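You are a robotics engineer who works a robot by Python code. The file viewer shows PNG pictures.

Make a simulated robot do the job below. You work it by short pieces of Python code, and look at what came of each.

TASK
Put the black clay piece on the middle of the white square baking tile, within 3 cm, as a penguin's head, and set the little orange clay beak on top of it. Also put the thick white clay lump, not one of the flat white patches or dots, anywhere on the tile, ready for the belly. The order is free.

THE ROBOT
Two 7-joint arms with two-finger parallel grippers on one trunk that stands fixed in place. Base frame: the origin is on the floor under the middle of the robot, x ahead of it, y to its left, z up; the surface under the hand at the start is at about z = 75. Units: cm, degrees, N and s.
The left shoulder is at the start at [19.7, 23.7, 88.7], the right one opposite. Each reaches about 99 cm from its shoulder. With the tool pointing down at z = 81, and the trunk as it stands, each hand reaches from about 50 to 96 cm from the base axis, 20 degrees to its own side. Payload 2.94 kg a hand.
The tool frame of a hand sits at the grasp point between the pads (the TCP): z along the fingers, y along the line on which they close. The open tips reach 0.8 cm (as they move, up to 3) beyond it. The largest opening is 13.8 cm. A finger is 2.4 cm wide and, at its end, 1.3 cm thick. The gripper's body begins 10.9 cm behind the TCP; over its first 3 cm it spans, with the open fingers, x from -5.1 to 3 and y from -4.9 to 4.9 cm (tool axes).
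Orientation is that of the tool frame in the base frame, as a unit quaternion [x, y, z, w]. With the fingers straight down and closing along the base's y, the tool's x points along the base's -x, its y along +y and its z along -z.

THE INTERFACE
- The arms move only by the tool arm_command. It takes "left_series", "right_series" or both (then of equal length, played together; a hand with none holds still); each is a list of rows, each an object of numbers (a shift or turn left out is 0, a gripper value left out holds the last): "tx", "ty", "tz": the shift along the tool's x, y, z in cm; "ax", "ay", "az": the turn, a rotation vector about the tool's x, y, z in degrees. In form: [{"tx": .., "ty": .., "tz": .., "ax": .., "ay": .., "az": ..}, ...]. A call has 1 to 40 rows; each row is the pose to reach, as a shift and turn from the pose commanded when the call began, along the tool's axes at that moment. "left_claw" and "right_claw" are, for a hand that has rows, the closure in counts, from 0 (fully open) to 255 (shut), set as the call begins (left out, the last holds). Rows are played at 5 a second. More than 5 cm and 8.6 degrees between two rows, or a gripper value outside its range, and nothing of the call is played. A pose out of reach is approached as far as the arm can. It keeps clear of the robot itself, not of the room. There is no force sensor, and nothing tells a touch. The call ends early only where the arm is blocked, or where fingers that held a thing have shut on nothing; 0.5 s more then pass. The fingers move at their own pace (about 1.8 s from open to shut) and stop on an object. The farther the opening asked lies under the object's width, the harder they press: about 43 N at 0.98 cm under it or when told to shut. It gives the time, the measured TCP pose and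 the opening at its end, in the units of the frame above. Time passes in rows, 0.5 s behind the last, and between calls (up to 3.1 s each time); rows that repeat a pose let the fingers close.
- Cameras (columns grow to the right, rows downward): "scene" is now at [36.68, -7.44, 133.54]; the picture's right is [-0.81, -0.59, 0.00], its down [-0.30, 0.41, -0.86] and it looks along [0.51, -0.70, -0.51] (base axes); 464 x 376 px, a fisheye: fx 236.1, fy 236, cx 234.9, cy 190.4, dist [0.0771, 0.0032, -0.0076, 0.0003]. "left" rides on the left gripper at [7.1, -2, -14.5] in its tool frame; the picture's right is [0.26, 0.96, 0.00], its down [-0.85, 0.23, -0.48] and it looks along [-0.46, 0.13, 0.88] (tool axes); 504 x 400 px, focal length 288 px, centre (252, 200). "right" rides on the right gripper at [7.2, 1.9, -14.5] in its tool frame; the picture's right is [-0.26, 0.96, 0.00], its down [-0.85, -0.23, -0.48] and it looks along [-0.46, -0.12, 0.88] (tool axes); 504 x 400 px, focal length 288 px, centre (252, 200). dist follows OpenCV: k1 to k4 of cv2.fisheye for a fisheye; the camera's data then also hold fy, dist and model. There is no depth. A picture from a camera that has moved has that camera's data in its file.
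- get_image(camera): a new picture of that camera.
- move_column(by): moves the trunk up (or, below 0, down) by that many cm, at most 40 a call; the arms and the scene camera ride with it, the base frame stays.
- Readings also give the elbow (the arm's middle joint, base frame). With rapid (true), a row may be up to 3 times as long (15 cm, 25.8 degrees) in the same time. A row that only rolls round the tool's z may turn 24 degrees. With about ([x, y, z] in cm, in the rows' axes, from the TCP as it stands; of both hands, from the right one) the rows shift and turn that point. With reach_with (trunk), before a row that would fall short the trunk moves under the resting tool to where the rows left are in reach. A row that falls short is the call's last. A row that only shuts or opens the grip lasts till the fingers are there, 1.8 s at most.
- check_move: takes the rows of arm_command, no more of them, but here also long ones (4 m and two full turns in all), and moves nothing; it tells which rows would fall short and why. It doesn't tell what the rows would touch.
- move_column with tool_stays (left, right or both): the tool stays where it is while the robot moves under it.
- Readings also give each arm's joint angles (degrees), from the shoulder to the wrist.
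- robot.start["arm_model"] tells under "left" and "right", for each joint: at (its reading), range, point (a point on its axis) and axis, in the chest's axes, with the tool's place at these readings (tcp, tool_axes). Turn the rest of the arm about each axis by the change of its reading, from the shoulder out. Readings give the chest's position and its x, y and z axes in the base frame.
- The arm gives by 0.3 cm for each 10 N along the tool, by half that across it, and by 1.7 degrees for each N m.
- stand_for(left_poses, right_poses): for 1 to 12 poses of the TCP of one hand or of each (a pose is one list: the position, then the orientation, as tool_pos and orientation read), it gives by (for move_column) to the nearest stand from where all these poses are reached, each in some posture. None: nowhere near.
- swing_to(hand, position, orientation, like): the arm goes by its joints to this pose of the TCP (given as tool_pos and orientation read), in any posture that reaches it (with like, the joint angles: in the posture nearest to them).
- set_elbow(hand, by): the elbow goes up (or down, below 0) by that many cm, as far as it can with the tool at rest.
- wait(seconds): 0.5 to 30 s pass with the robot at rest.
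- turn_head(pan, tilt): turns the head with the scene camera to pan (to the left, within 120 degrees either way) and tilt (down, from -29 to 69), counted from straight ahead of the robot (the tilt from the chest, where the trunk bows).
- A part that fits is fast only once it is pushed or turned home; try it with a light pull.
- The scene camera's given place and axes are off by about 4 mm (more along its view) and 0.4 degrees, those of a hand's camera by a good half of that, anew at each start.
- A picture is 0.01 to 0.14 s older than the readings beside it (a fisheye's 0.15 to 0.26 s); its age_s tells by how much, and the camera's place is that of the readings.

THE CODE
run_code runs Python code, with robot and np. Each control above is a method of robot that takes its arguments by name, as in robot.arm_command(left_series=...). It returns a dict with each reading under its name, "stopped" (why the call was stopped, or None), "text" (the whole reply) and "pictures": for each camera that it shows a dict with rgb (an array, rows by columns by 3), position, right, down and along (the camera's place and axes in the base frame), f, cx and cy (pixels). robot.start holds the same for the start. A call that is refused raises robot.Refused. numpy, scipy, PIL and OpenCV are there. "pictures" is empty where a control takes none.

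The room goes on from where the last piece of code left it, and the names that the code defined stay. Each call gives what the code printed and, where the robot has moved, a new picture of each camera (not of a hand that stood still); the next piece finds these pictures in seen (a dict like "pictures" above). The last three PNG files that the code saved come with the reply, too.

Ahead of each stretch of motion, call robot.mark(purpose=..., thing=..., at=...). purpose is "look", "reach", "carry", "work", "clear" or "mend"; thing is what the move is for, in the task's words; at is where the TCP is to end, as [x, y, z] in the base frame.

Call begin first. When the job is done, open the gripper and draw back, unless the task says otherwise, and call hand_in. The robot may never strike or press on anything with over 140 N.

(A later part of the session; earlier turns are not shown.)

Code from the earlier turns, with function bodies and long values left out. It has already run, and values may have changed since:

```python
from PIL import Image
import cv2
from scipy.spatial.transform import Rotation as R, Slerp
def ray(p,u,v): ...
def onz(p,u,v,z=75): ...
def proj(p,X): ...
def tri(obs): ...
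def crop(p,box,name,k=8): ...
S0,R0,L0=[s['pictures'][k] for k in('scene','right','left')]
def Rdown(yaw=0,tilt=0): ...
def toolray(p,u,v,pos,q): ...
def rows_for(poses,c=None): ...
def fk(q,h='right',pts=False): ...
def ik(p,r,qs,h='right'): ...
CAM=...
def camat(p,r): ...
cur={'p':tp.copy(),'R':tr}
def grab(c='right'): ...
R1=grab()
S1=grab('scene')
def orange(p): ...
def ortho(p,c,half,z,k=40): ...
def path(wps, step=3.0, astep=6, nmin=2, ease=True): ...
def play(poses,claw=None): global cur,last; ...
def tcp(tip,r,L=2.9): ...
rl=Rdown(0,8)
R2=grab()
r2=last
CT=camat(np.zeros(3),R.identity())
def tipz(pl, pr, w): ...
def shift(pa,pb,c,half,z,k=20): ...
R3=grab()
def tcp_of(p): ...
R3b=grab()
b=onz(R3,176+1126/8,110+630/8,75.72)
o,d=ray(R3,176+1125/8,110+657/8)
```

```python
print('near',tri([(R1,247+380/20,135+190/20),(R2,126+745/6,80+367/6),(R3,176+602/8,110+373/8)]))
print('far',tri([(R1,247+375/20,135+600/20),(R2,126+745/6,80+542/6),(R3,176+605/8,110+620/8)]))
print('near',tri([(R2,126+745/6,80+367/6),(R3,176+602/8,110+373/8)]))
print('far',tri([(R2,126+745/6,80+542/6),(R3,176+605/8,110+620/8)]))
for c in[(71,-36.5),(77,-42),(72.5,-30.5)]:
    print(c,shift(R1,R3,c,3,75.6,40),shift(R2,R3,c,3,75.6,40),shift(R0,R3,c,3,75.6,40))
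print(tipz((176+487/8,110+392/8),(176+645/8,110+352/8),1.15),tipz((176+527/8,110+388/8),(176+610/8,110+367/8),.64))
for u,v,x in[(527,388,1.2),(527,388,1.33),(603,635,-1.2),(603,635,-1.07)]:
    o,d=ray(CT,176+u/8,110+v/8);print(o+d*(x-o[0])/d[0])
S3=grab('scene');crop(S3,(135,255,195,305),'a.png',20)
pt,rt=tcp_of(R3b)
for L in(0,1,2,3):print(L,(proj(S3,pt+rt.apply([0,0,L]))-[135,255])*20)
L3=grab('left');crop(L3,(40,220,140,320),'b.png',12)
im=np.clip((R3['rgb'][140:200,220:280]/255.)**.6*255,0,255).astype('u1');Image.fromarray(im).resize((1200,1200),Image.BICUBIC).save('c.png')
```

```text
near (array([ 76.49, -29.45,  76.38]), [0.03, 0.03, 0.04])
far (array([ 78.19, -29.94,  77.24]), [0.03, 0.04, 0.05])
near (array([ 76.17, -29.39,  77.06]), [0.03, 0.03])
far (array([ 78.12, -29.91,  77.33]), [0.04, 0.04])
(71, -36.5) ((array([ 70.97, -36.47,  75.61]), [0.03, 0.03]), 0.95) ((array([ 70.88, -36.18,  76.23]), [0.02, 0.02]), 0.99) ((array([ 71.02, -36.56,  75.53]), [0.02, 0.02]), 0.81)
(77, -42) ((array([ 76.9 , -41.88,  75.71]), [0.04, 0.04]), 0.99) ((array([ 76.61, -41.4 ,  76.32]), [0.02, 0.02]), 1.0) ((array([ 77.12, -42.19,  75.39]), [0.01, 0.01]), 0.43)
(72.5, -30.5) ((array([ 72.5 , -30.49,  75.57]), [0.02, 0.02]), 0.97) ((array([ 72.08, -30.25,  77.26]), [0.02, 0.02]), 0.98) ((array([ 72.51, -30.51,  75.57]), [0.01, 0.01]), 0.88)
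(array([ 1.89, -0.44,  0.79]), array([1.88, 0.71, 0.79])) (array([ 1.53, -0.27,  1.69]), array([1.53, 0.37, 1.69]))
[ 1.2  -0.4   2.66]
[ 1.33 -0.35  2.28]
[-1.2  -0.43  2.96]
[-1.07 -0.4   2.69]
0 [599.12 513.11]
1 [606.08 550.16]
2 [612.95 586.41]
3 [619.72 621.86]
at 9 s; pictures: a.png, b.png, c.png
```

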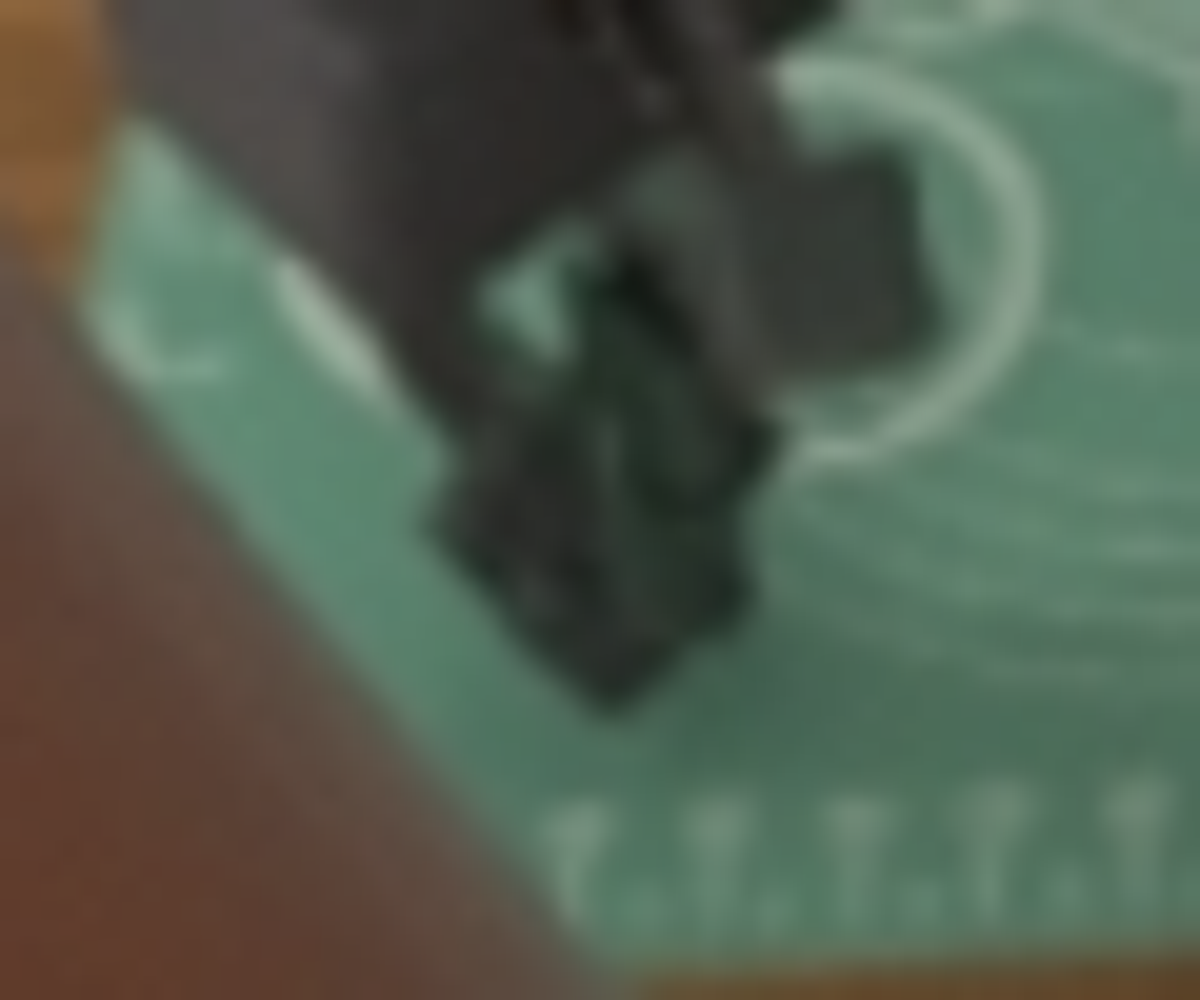

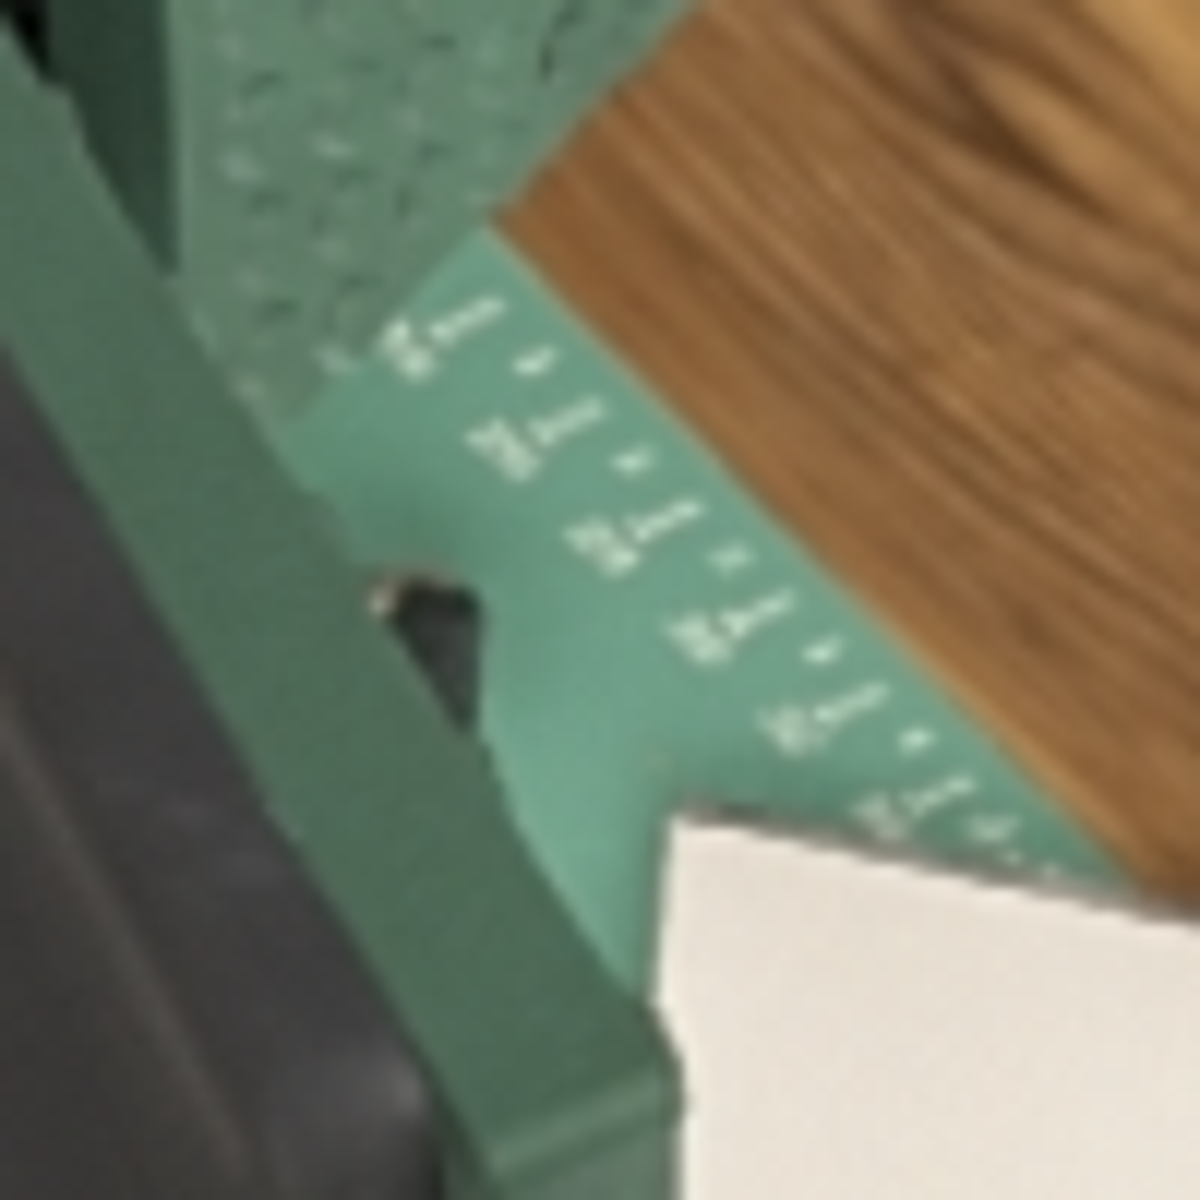

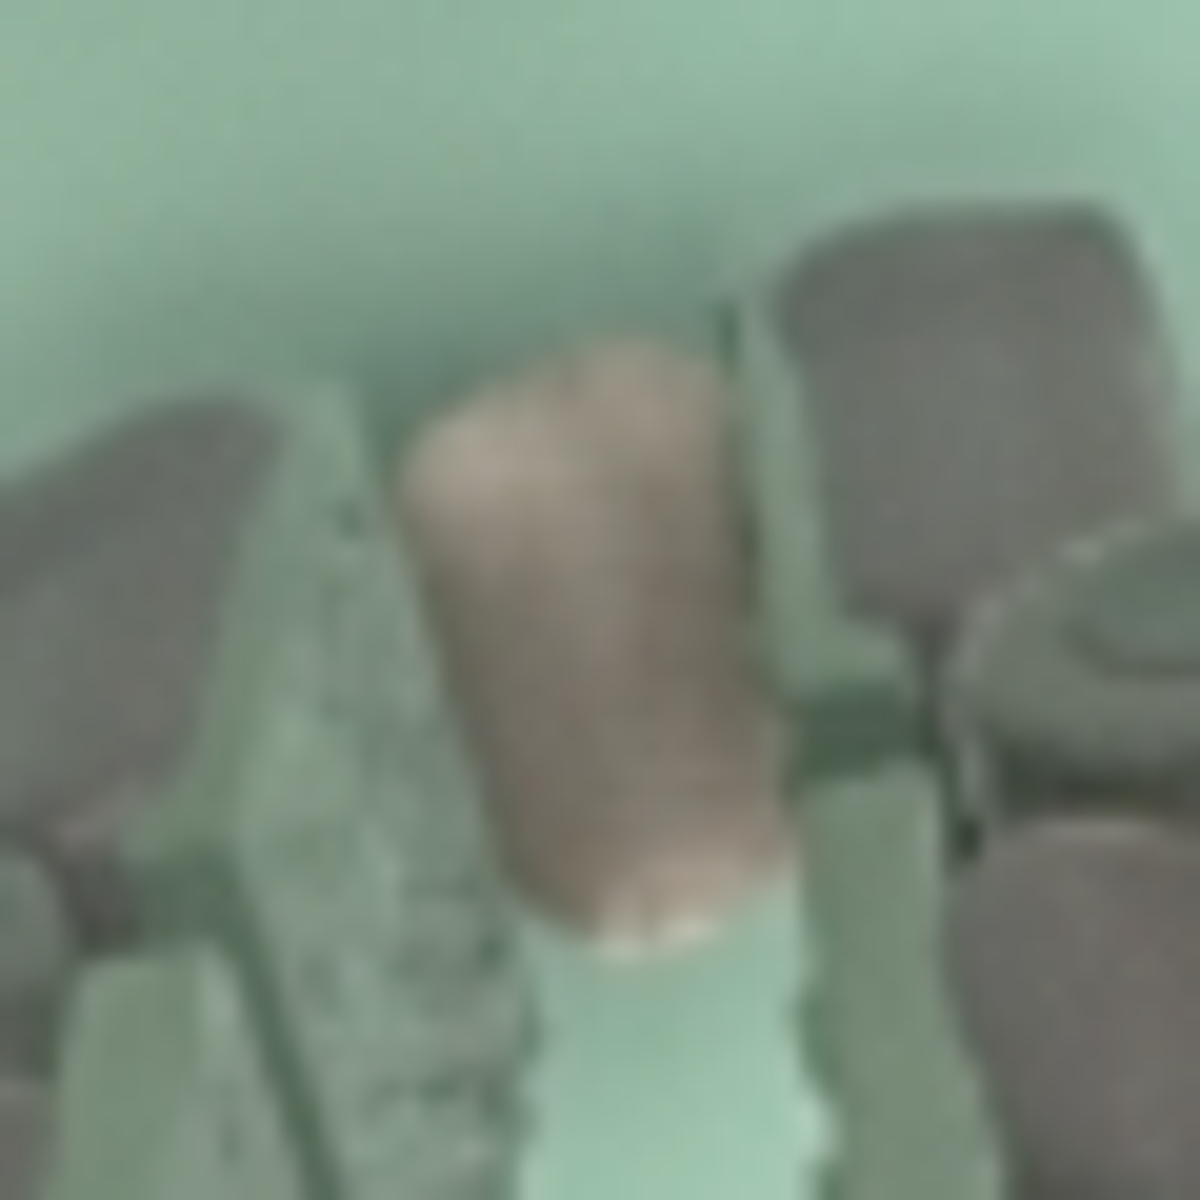

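```python
print('tip outer corner',tri([(L3,40+481/12,220+592/12),(R3b,176+768/8,110+338/8)]))
print('tick28',tri([(L3,40+700/12,220+505/12),(R3b,176+1020/8,110-5/8)]))
print('n28',tri([(L3,40+603/12,220+547/12),(R3b,176+855/8,110+192/8)]))
print('n26',tri([(L3,40+503/12,220+448/12),(R3b,176+645/8,110+60/8)]))
print('n30',tri([(L3,40+700/12,220+637/12),(R3b,176+1063/8,110+312/8)]))
print('spot',tri([(L3,40+657/12,220+760/12),(R3b,176+1050/8,110+595/8)]))
print('tile',tri([(L3,40+674/12,220+818/12),(R3b,176+1125/8,110+662/8)]))
print(pt,[ (L,pt+rt.apply([1.2,1.5,L])) for L in(1,2,3)])
Image.fromarray(np.hstack([ortho(p,(78,-29.6),2.5,75.9,80) for p in(R1,R2,R3,R3b)])).save('a.png')
Image.fromarray(np.hstack([ortho(p,(78,-29.6),2.5,75.9,80) for p in(L0,L3,S0,S1)])).save('b.png')
im=np.clip((R3b['rgb'][140:200,220:280]/255.)**.6*255,0,255).astype('u1');Image.fromarray(im).resize((1200,1200),Image.BICUBIC).save('c.png')
```

```text
tip outer corner (array([ 76.86, -28.08,  75.91]), [0.08, 0.08])
tick28 (array([ 75.14, -25.5 ,  75.01]), [0.22, 0.22])
n28 (array([ 76.49, -26.99,  74.81]), [0.27, 0.27])
n26 (array([ 74.87, -28.36,  74.94]), [0.24, 0.24])
n30 (array([ 78.05, -25.55,  74.71]), [0.21, 0.21])
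spot (array([ 80.88, -26.13,  74.68]), [0.17, 0.17])
tile (array([ 81.45, -25.62,  75.19]), [0.17, 0.17])
[ 77.42 -29.65  78.9 ] [(1, array([ 76.37, -28.15,  77.74])), (2, array([ 76.51, -28.16,  76.75])), (3, array([ 76.64, -28.16,  75.76]))]
at 9 s; pictures: a.png, b.png, c.png
```

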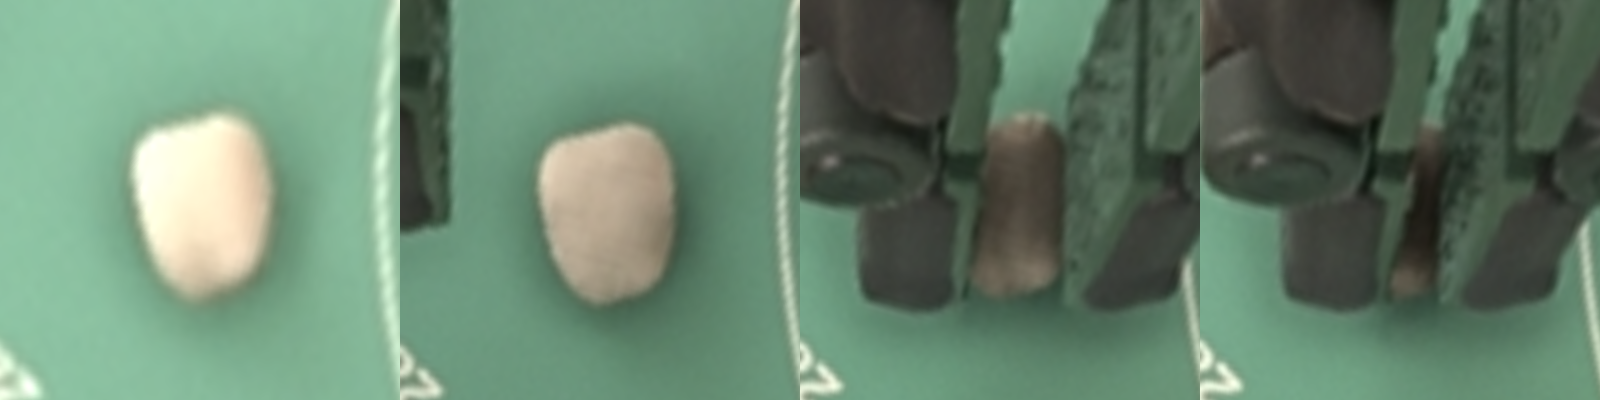

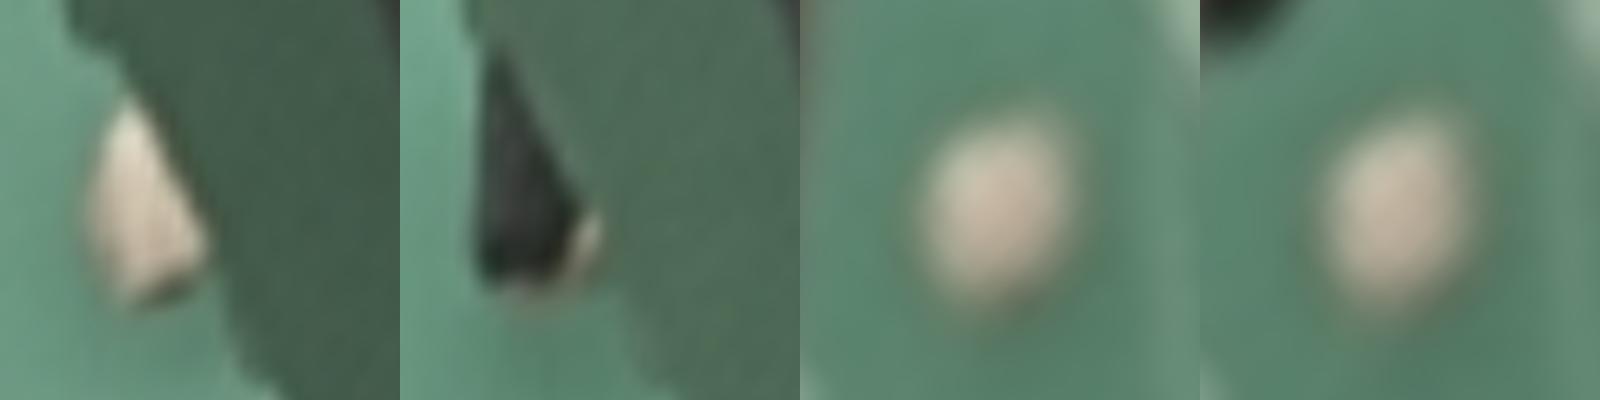

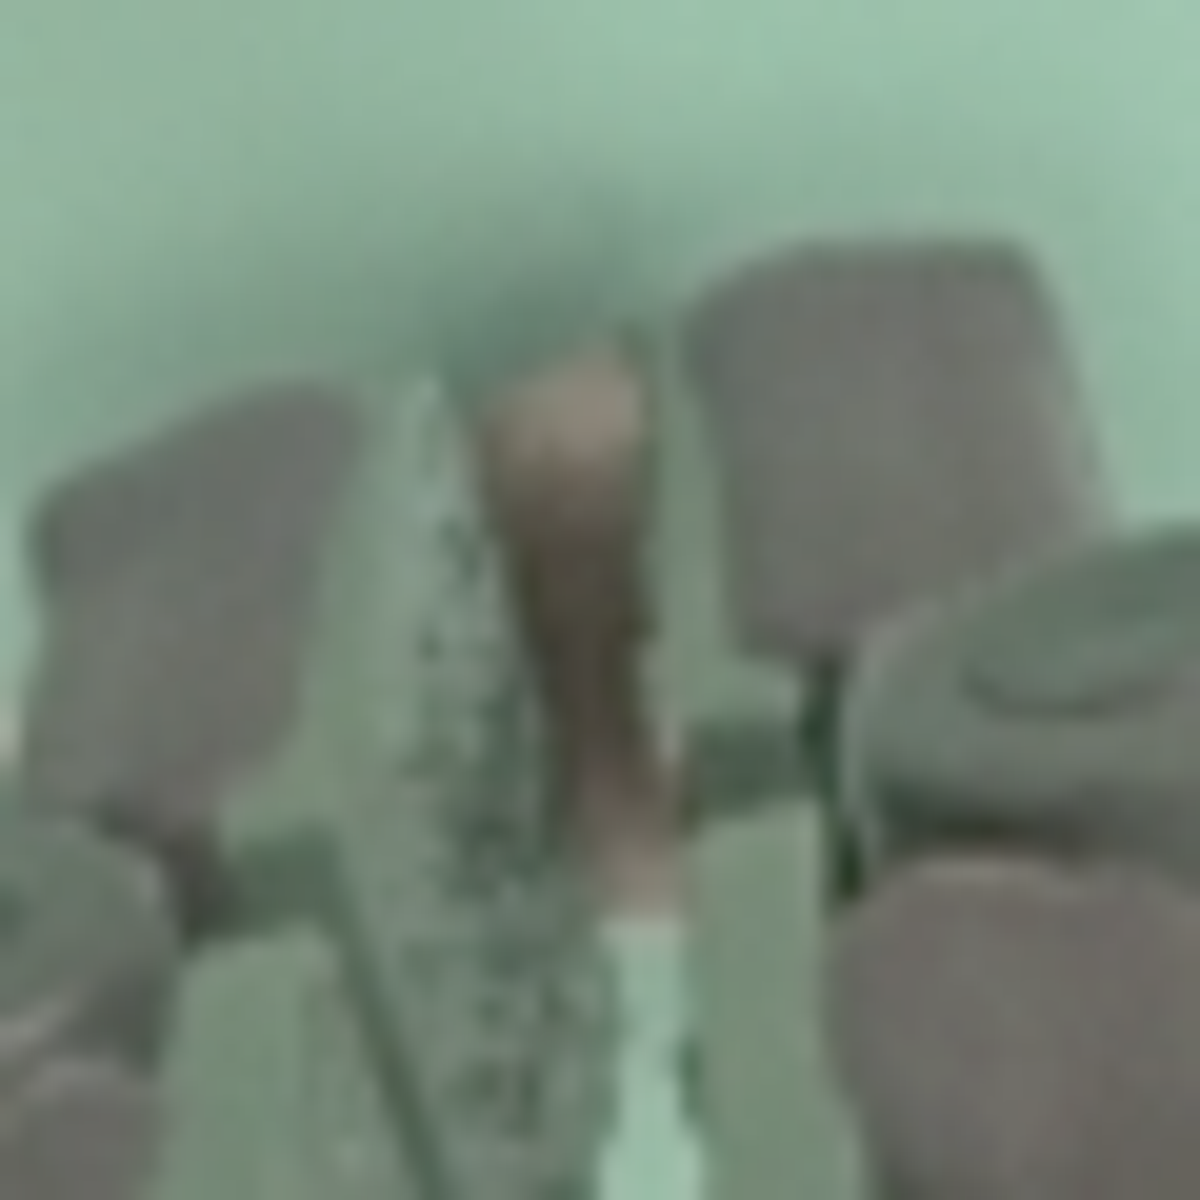

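```python
robot.mark(purpose='mend',thing='thick white clay lump',at=[77.55,-29.62,78.3])
play([(cur['p'],rl),(np.array([77.5,-29.62,78.55]),rl),(np.array([77.55,-29.62,78.3]),rl)],claw=196)
R4=grab();crop(R4,(176,110,328,230),'a.png',8);print(tcp_of(R4)[0])
L4=grab('left');crop(L4,(40,220,140,320),'b.png',12)
```

```text
t 10.5 stopped None pos [77.59, -29.76, 78.45] err [ 0.04 -0.14  0.15] [-0.01  0.2   0.11] w 3.2 q [108.3, 72.3, -59.6, 75.8, -89.1, 100.0, -150.9] elbow [46.85, -49.4, 94.17]
[ 77.57 -29.55  78.4 ]
at 11 s; pictures: scene, right, a.png, b.png
```

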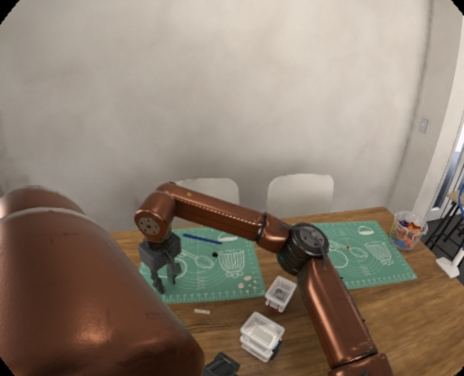

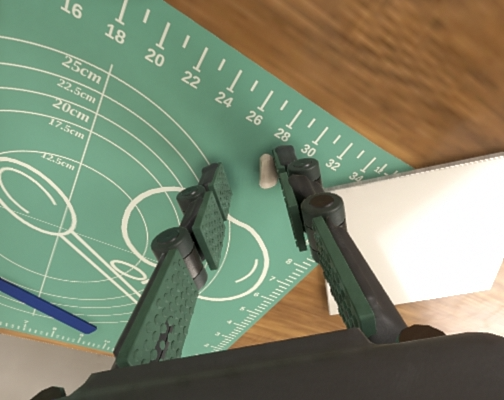

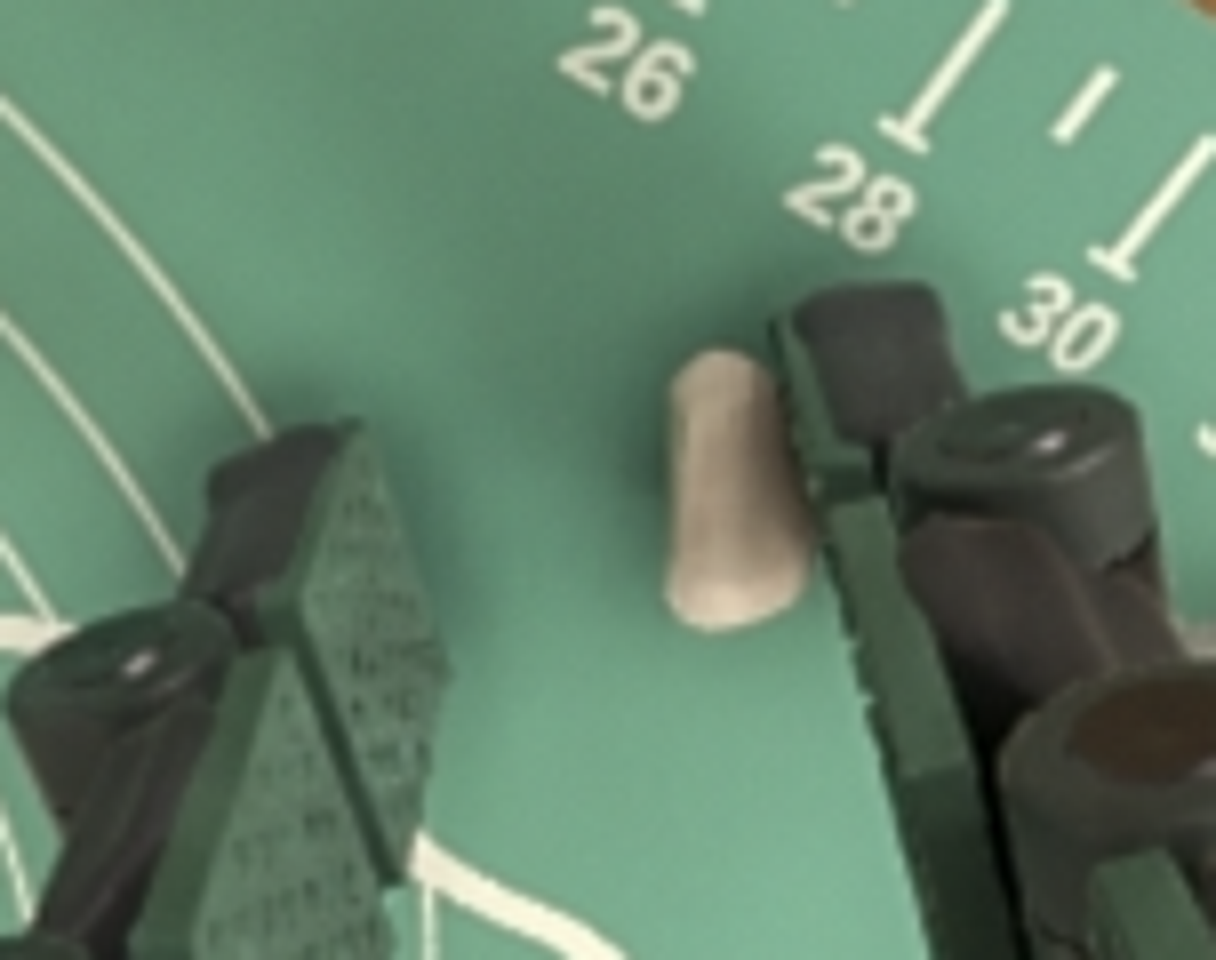

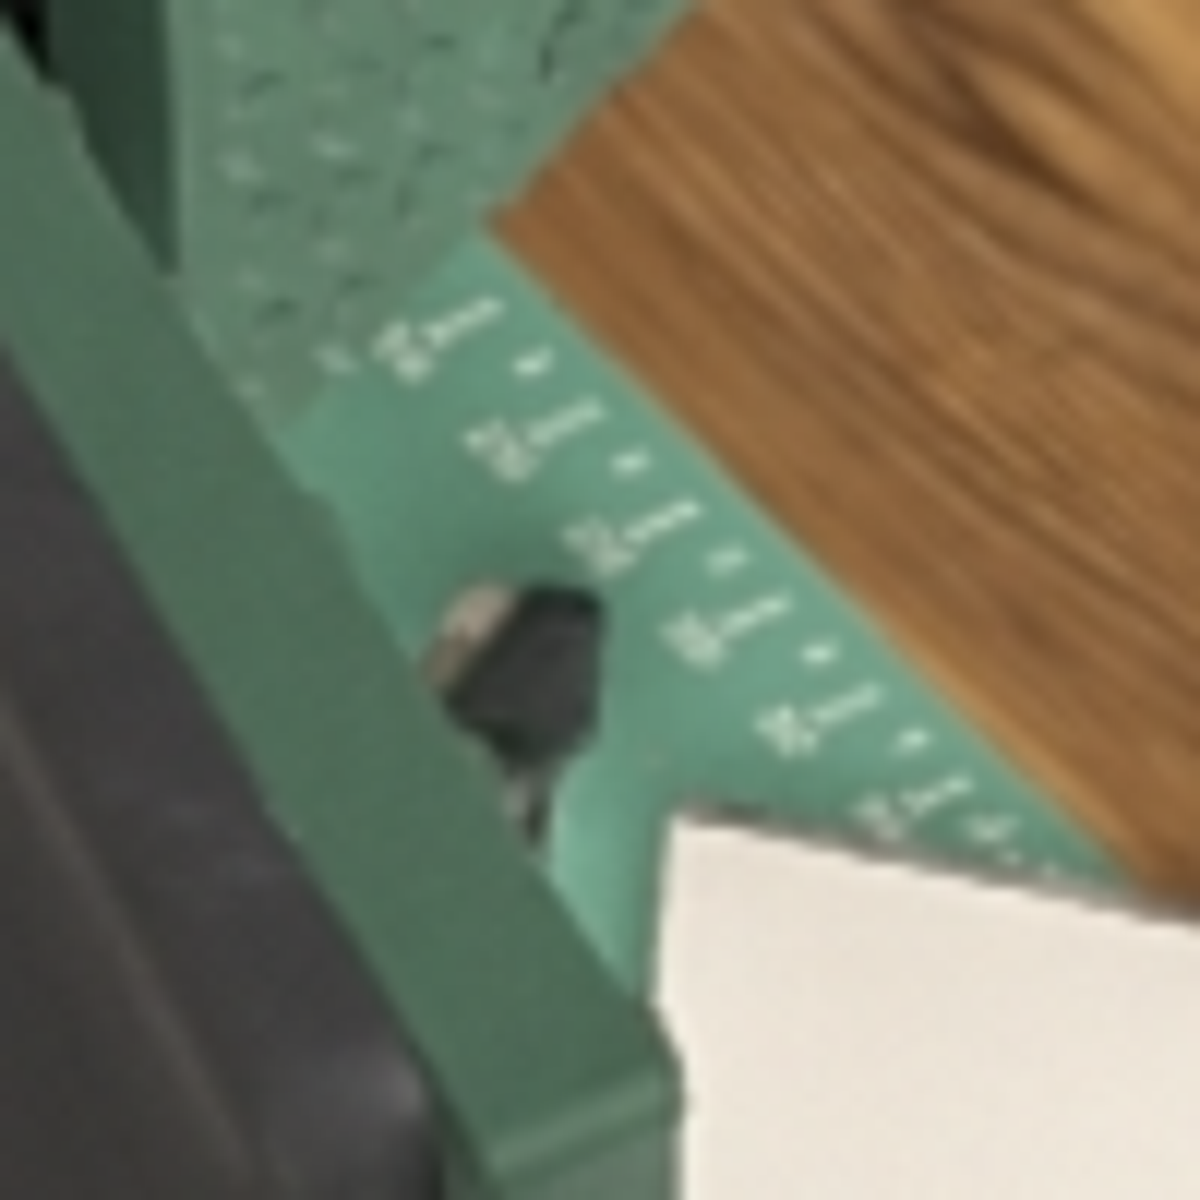

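```python
def grabn(c='right',n=5):
    ps=[grab(c) for _ in range(n)];p=dict(ps[0]);p['rgb']=np.mean([q['rgb'] for q in ps],0).round().astype('u1')
    for k in('position','right','down','along'):p[k]=np.mean([q[k] for q in ps],0)
    return p
R4=grabn()
crop(R4,(240,140,300,200),'a.png',20)
Image.fromarray(np.hstack([ortho(p,(78,-29.3),2.5,76.2,100) for p in(R2,R3,R4)])).save('b.png')
print('tip outer corner',tri([(L4,40+603/12,220+595/12),(R4,176+933/8,110+285/8)]))
print('n30',tri([(L4,40+696/12,220+640/12),(R4,176+1057/8,110+325/8)]))
print('lump near',tri([(L4,40+490/12,220+582/12),(R4,176+720/8,110+348/8)]))
for u,v,x in[(360,420,1.2),(772,318,1.2),(448,668,-1.2)]:
    o,d=ray(CT,176+u/8,110+v/8);print(o+d*(x-o[0])/d[0])
print(tipz((176+360/8,110+420/8),(176+770/8,110+316/8),3.2))
S4=grabn('scene');crop(S4,(135,255,195,305),'c.png',20)
```

```text
tip outer corner (array([ 76.95, -26.6 ,  75.41]), [0.12, 0.12])
n30 (array([ 77.99, -25.56,  74.81]), [0.23, 0.23])
lump near (array([ 77.08, -28.27,  75.39]), [0.2, 0.2])
[ 1.2  -1.81  2.93]
[1.2 1.6 2.8]
[-1.2  -1.81  3.06]
(array([ 1.54, -1.6 ,  1.91]), array([1.52, 1.6 , 1.91]))
at 11 s; pictures: a.png, b.png, c.png
```

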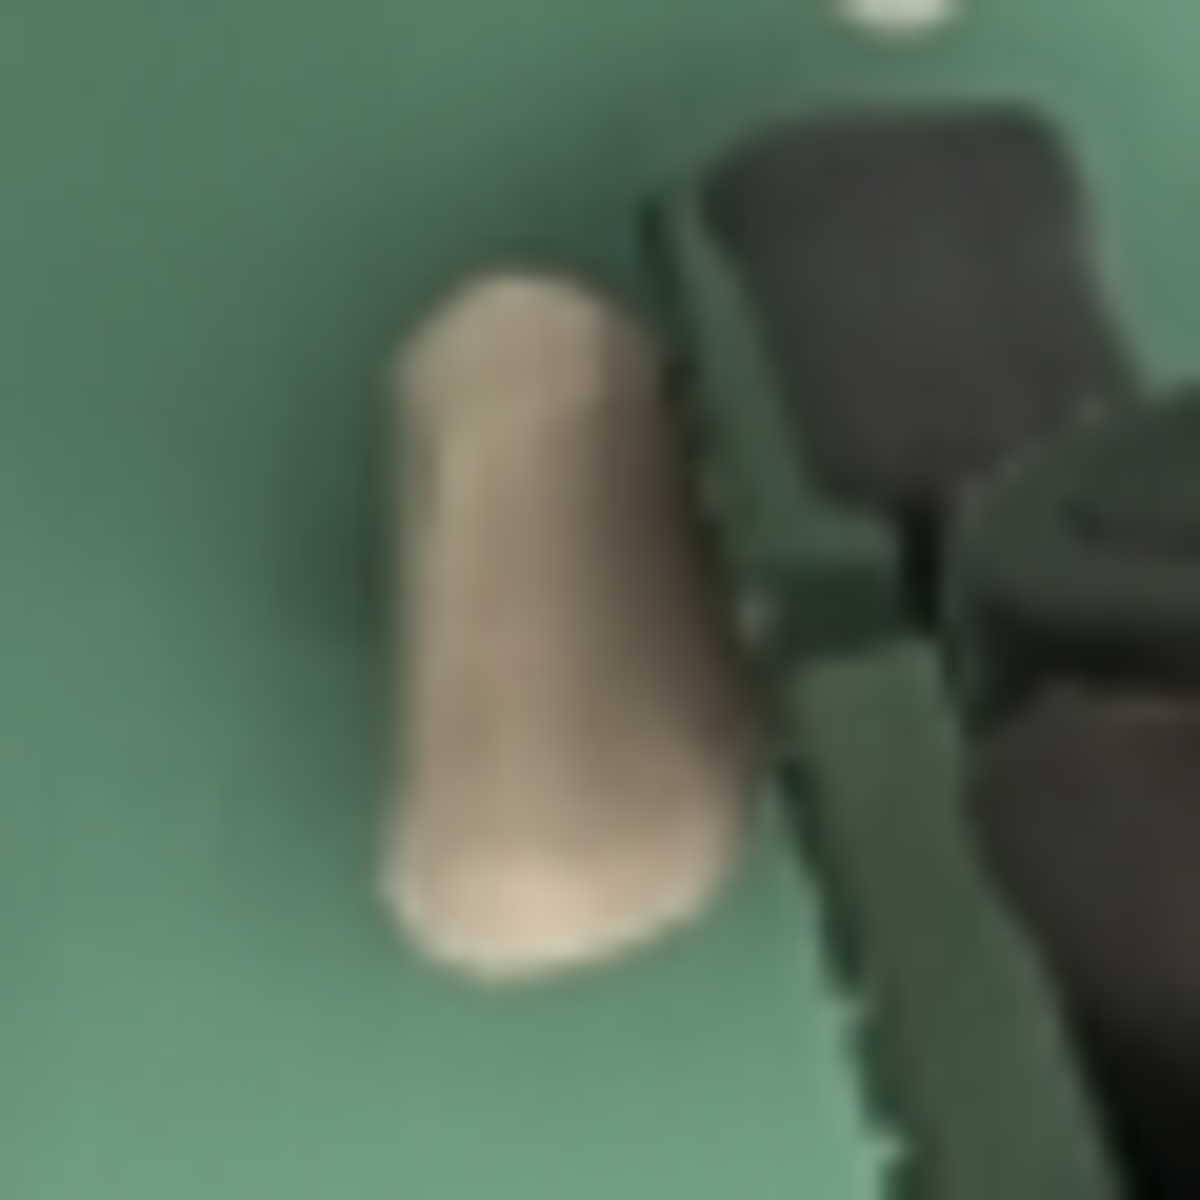

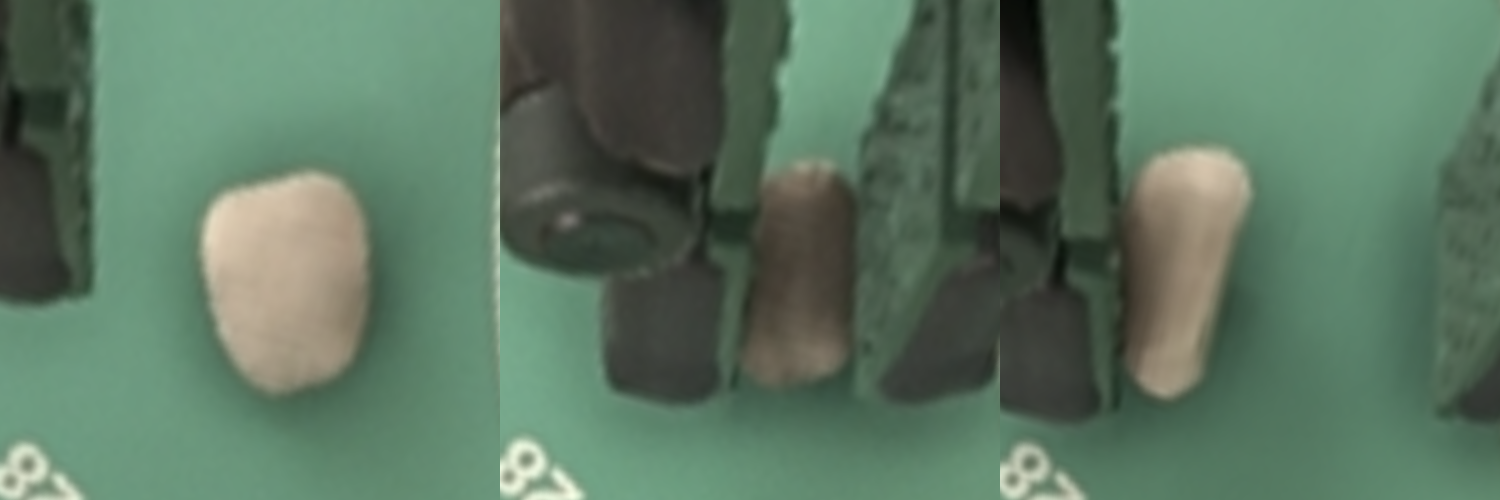

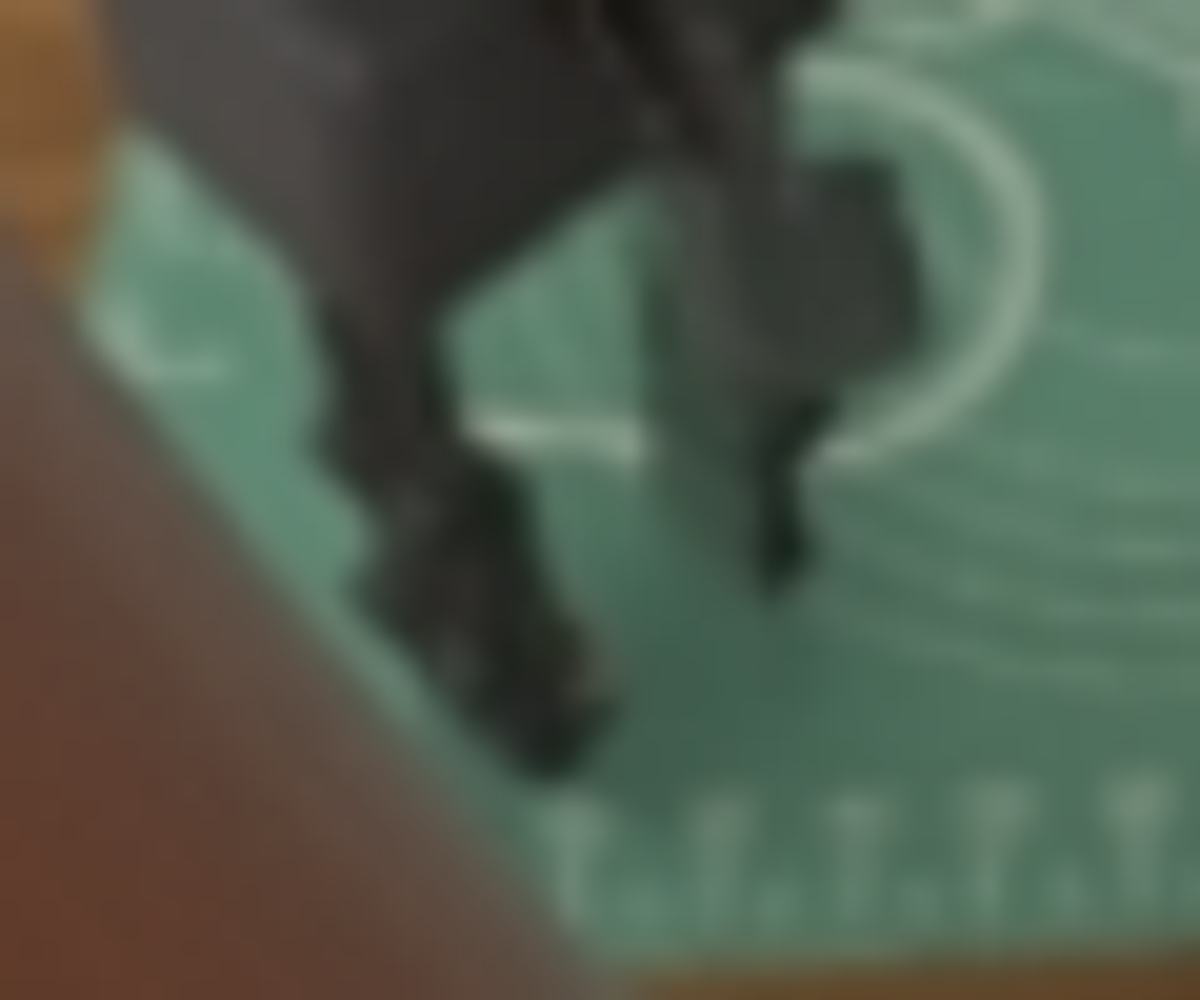

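```python
robot.mark(purpose='mend',thing='thick white clay lump',at=[77.55,-28.7,78.5])
play([(np.array([77.55,-29.15,78.5]),rl),(np.array([77.55,-28.7,78.5]),rl)])
R5a=grabn();crop(R5a,(176,110,328,230),'a.png',8);print(tcp_of(R5a)[0])
play([(cur['p'],rl)],claw=241)
R5=grabn();crop(R5,(176,110,328,230),'b.png',8);print(tcp_of(R5)[0])
```

```text
t 11.5 stopped None pos [77.59, -28.71, 78.42] err [ 0.04 -0.01 -0.08] [-0.12  0.2   0.11] w 3.2 q [108.7, 71.4, -59.7, 76.2, -89.3, 100.3, -149.7] elbow [47.51, -48.55, 93.99]
[ 77.53 -28.67  78.51]
t 12.6 stopped None pos [77.5, -28.54, 78.49] err [-0.05  0.16 -0.01] [-0.12  0.2   0.11] w 0.87 q [108.8, 71.3, -59.7, 76.0, -89.3, 100.4, -149.8] elbow [47.59, -48.67, 93.99]
[ 77.59 -28.5   78.52]
at 13 s; pictures: scene, right, a.png, b.png
```

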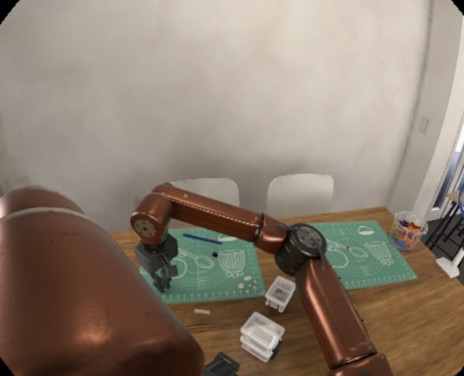

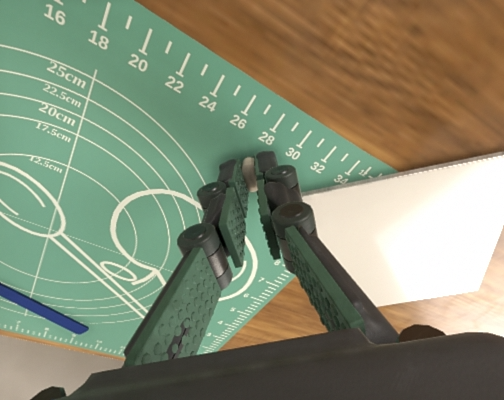

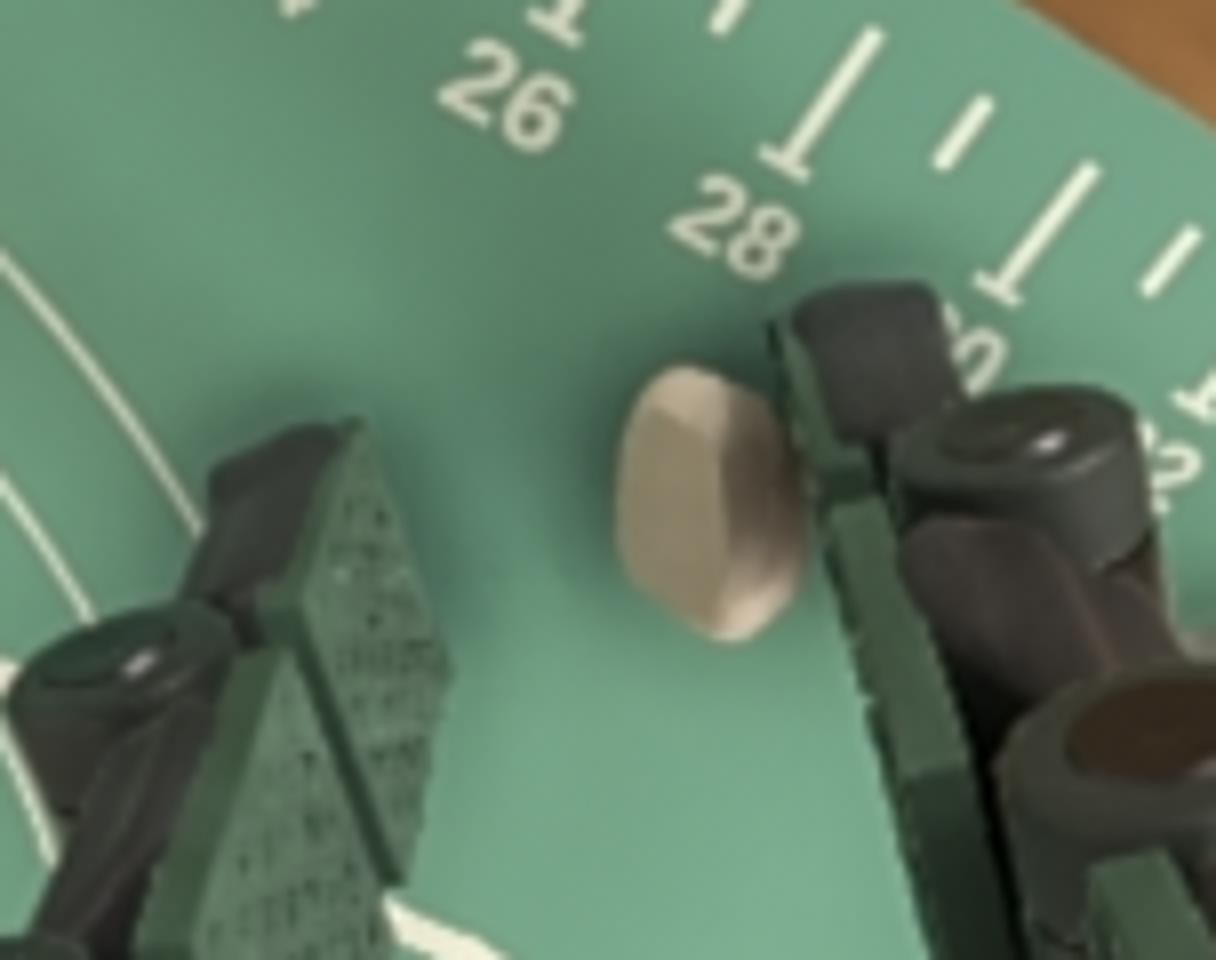

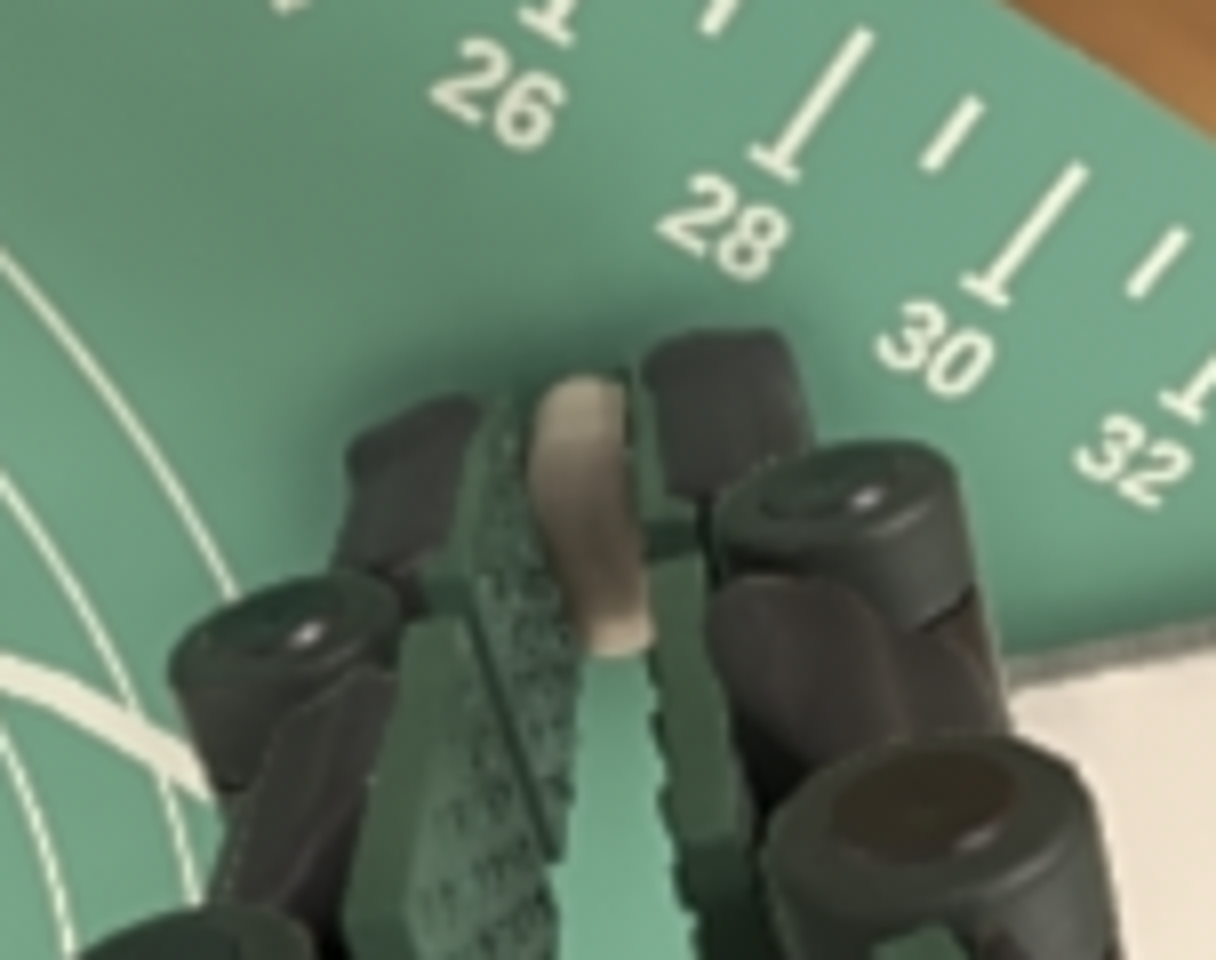

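```python
robot.mark(purpose='carry',thing='thick white clay lump',at=[83.4,-20.5,78.95])
play(path([([77.6,-28.6,80.6],rl),([80.4,-24.6,82],rl),([83.35,-20.6,80.8],rl),([83.4,-20.5,78.95],rl)],step=2))
R6=grabn();crop(R6,(176,110,328,230),'a.png',8);print(tcp_of(R6)[0])
L6=grabn('left');crop(L6,(80,260,180,350),'b.png',12)
```

```text
t 15.5 stopped None pos [83.33, -20.53, 78.97] err [-0.07 -0.03  0.02] [-0.02 -0.26  0.34] w 0.51 q [114.6, 56.6, -61.9, 60.8, -93.8, 100.5, -150.2] elbow [53.2, -40.14, 94.5]
[ 83.53 -20.32  79.05]
at 16 s; pictures: scene, right, a.png, b.png
```

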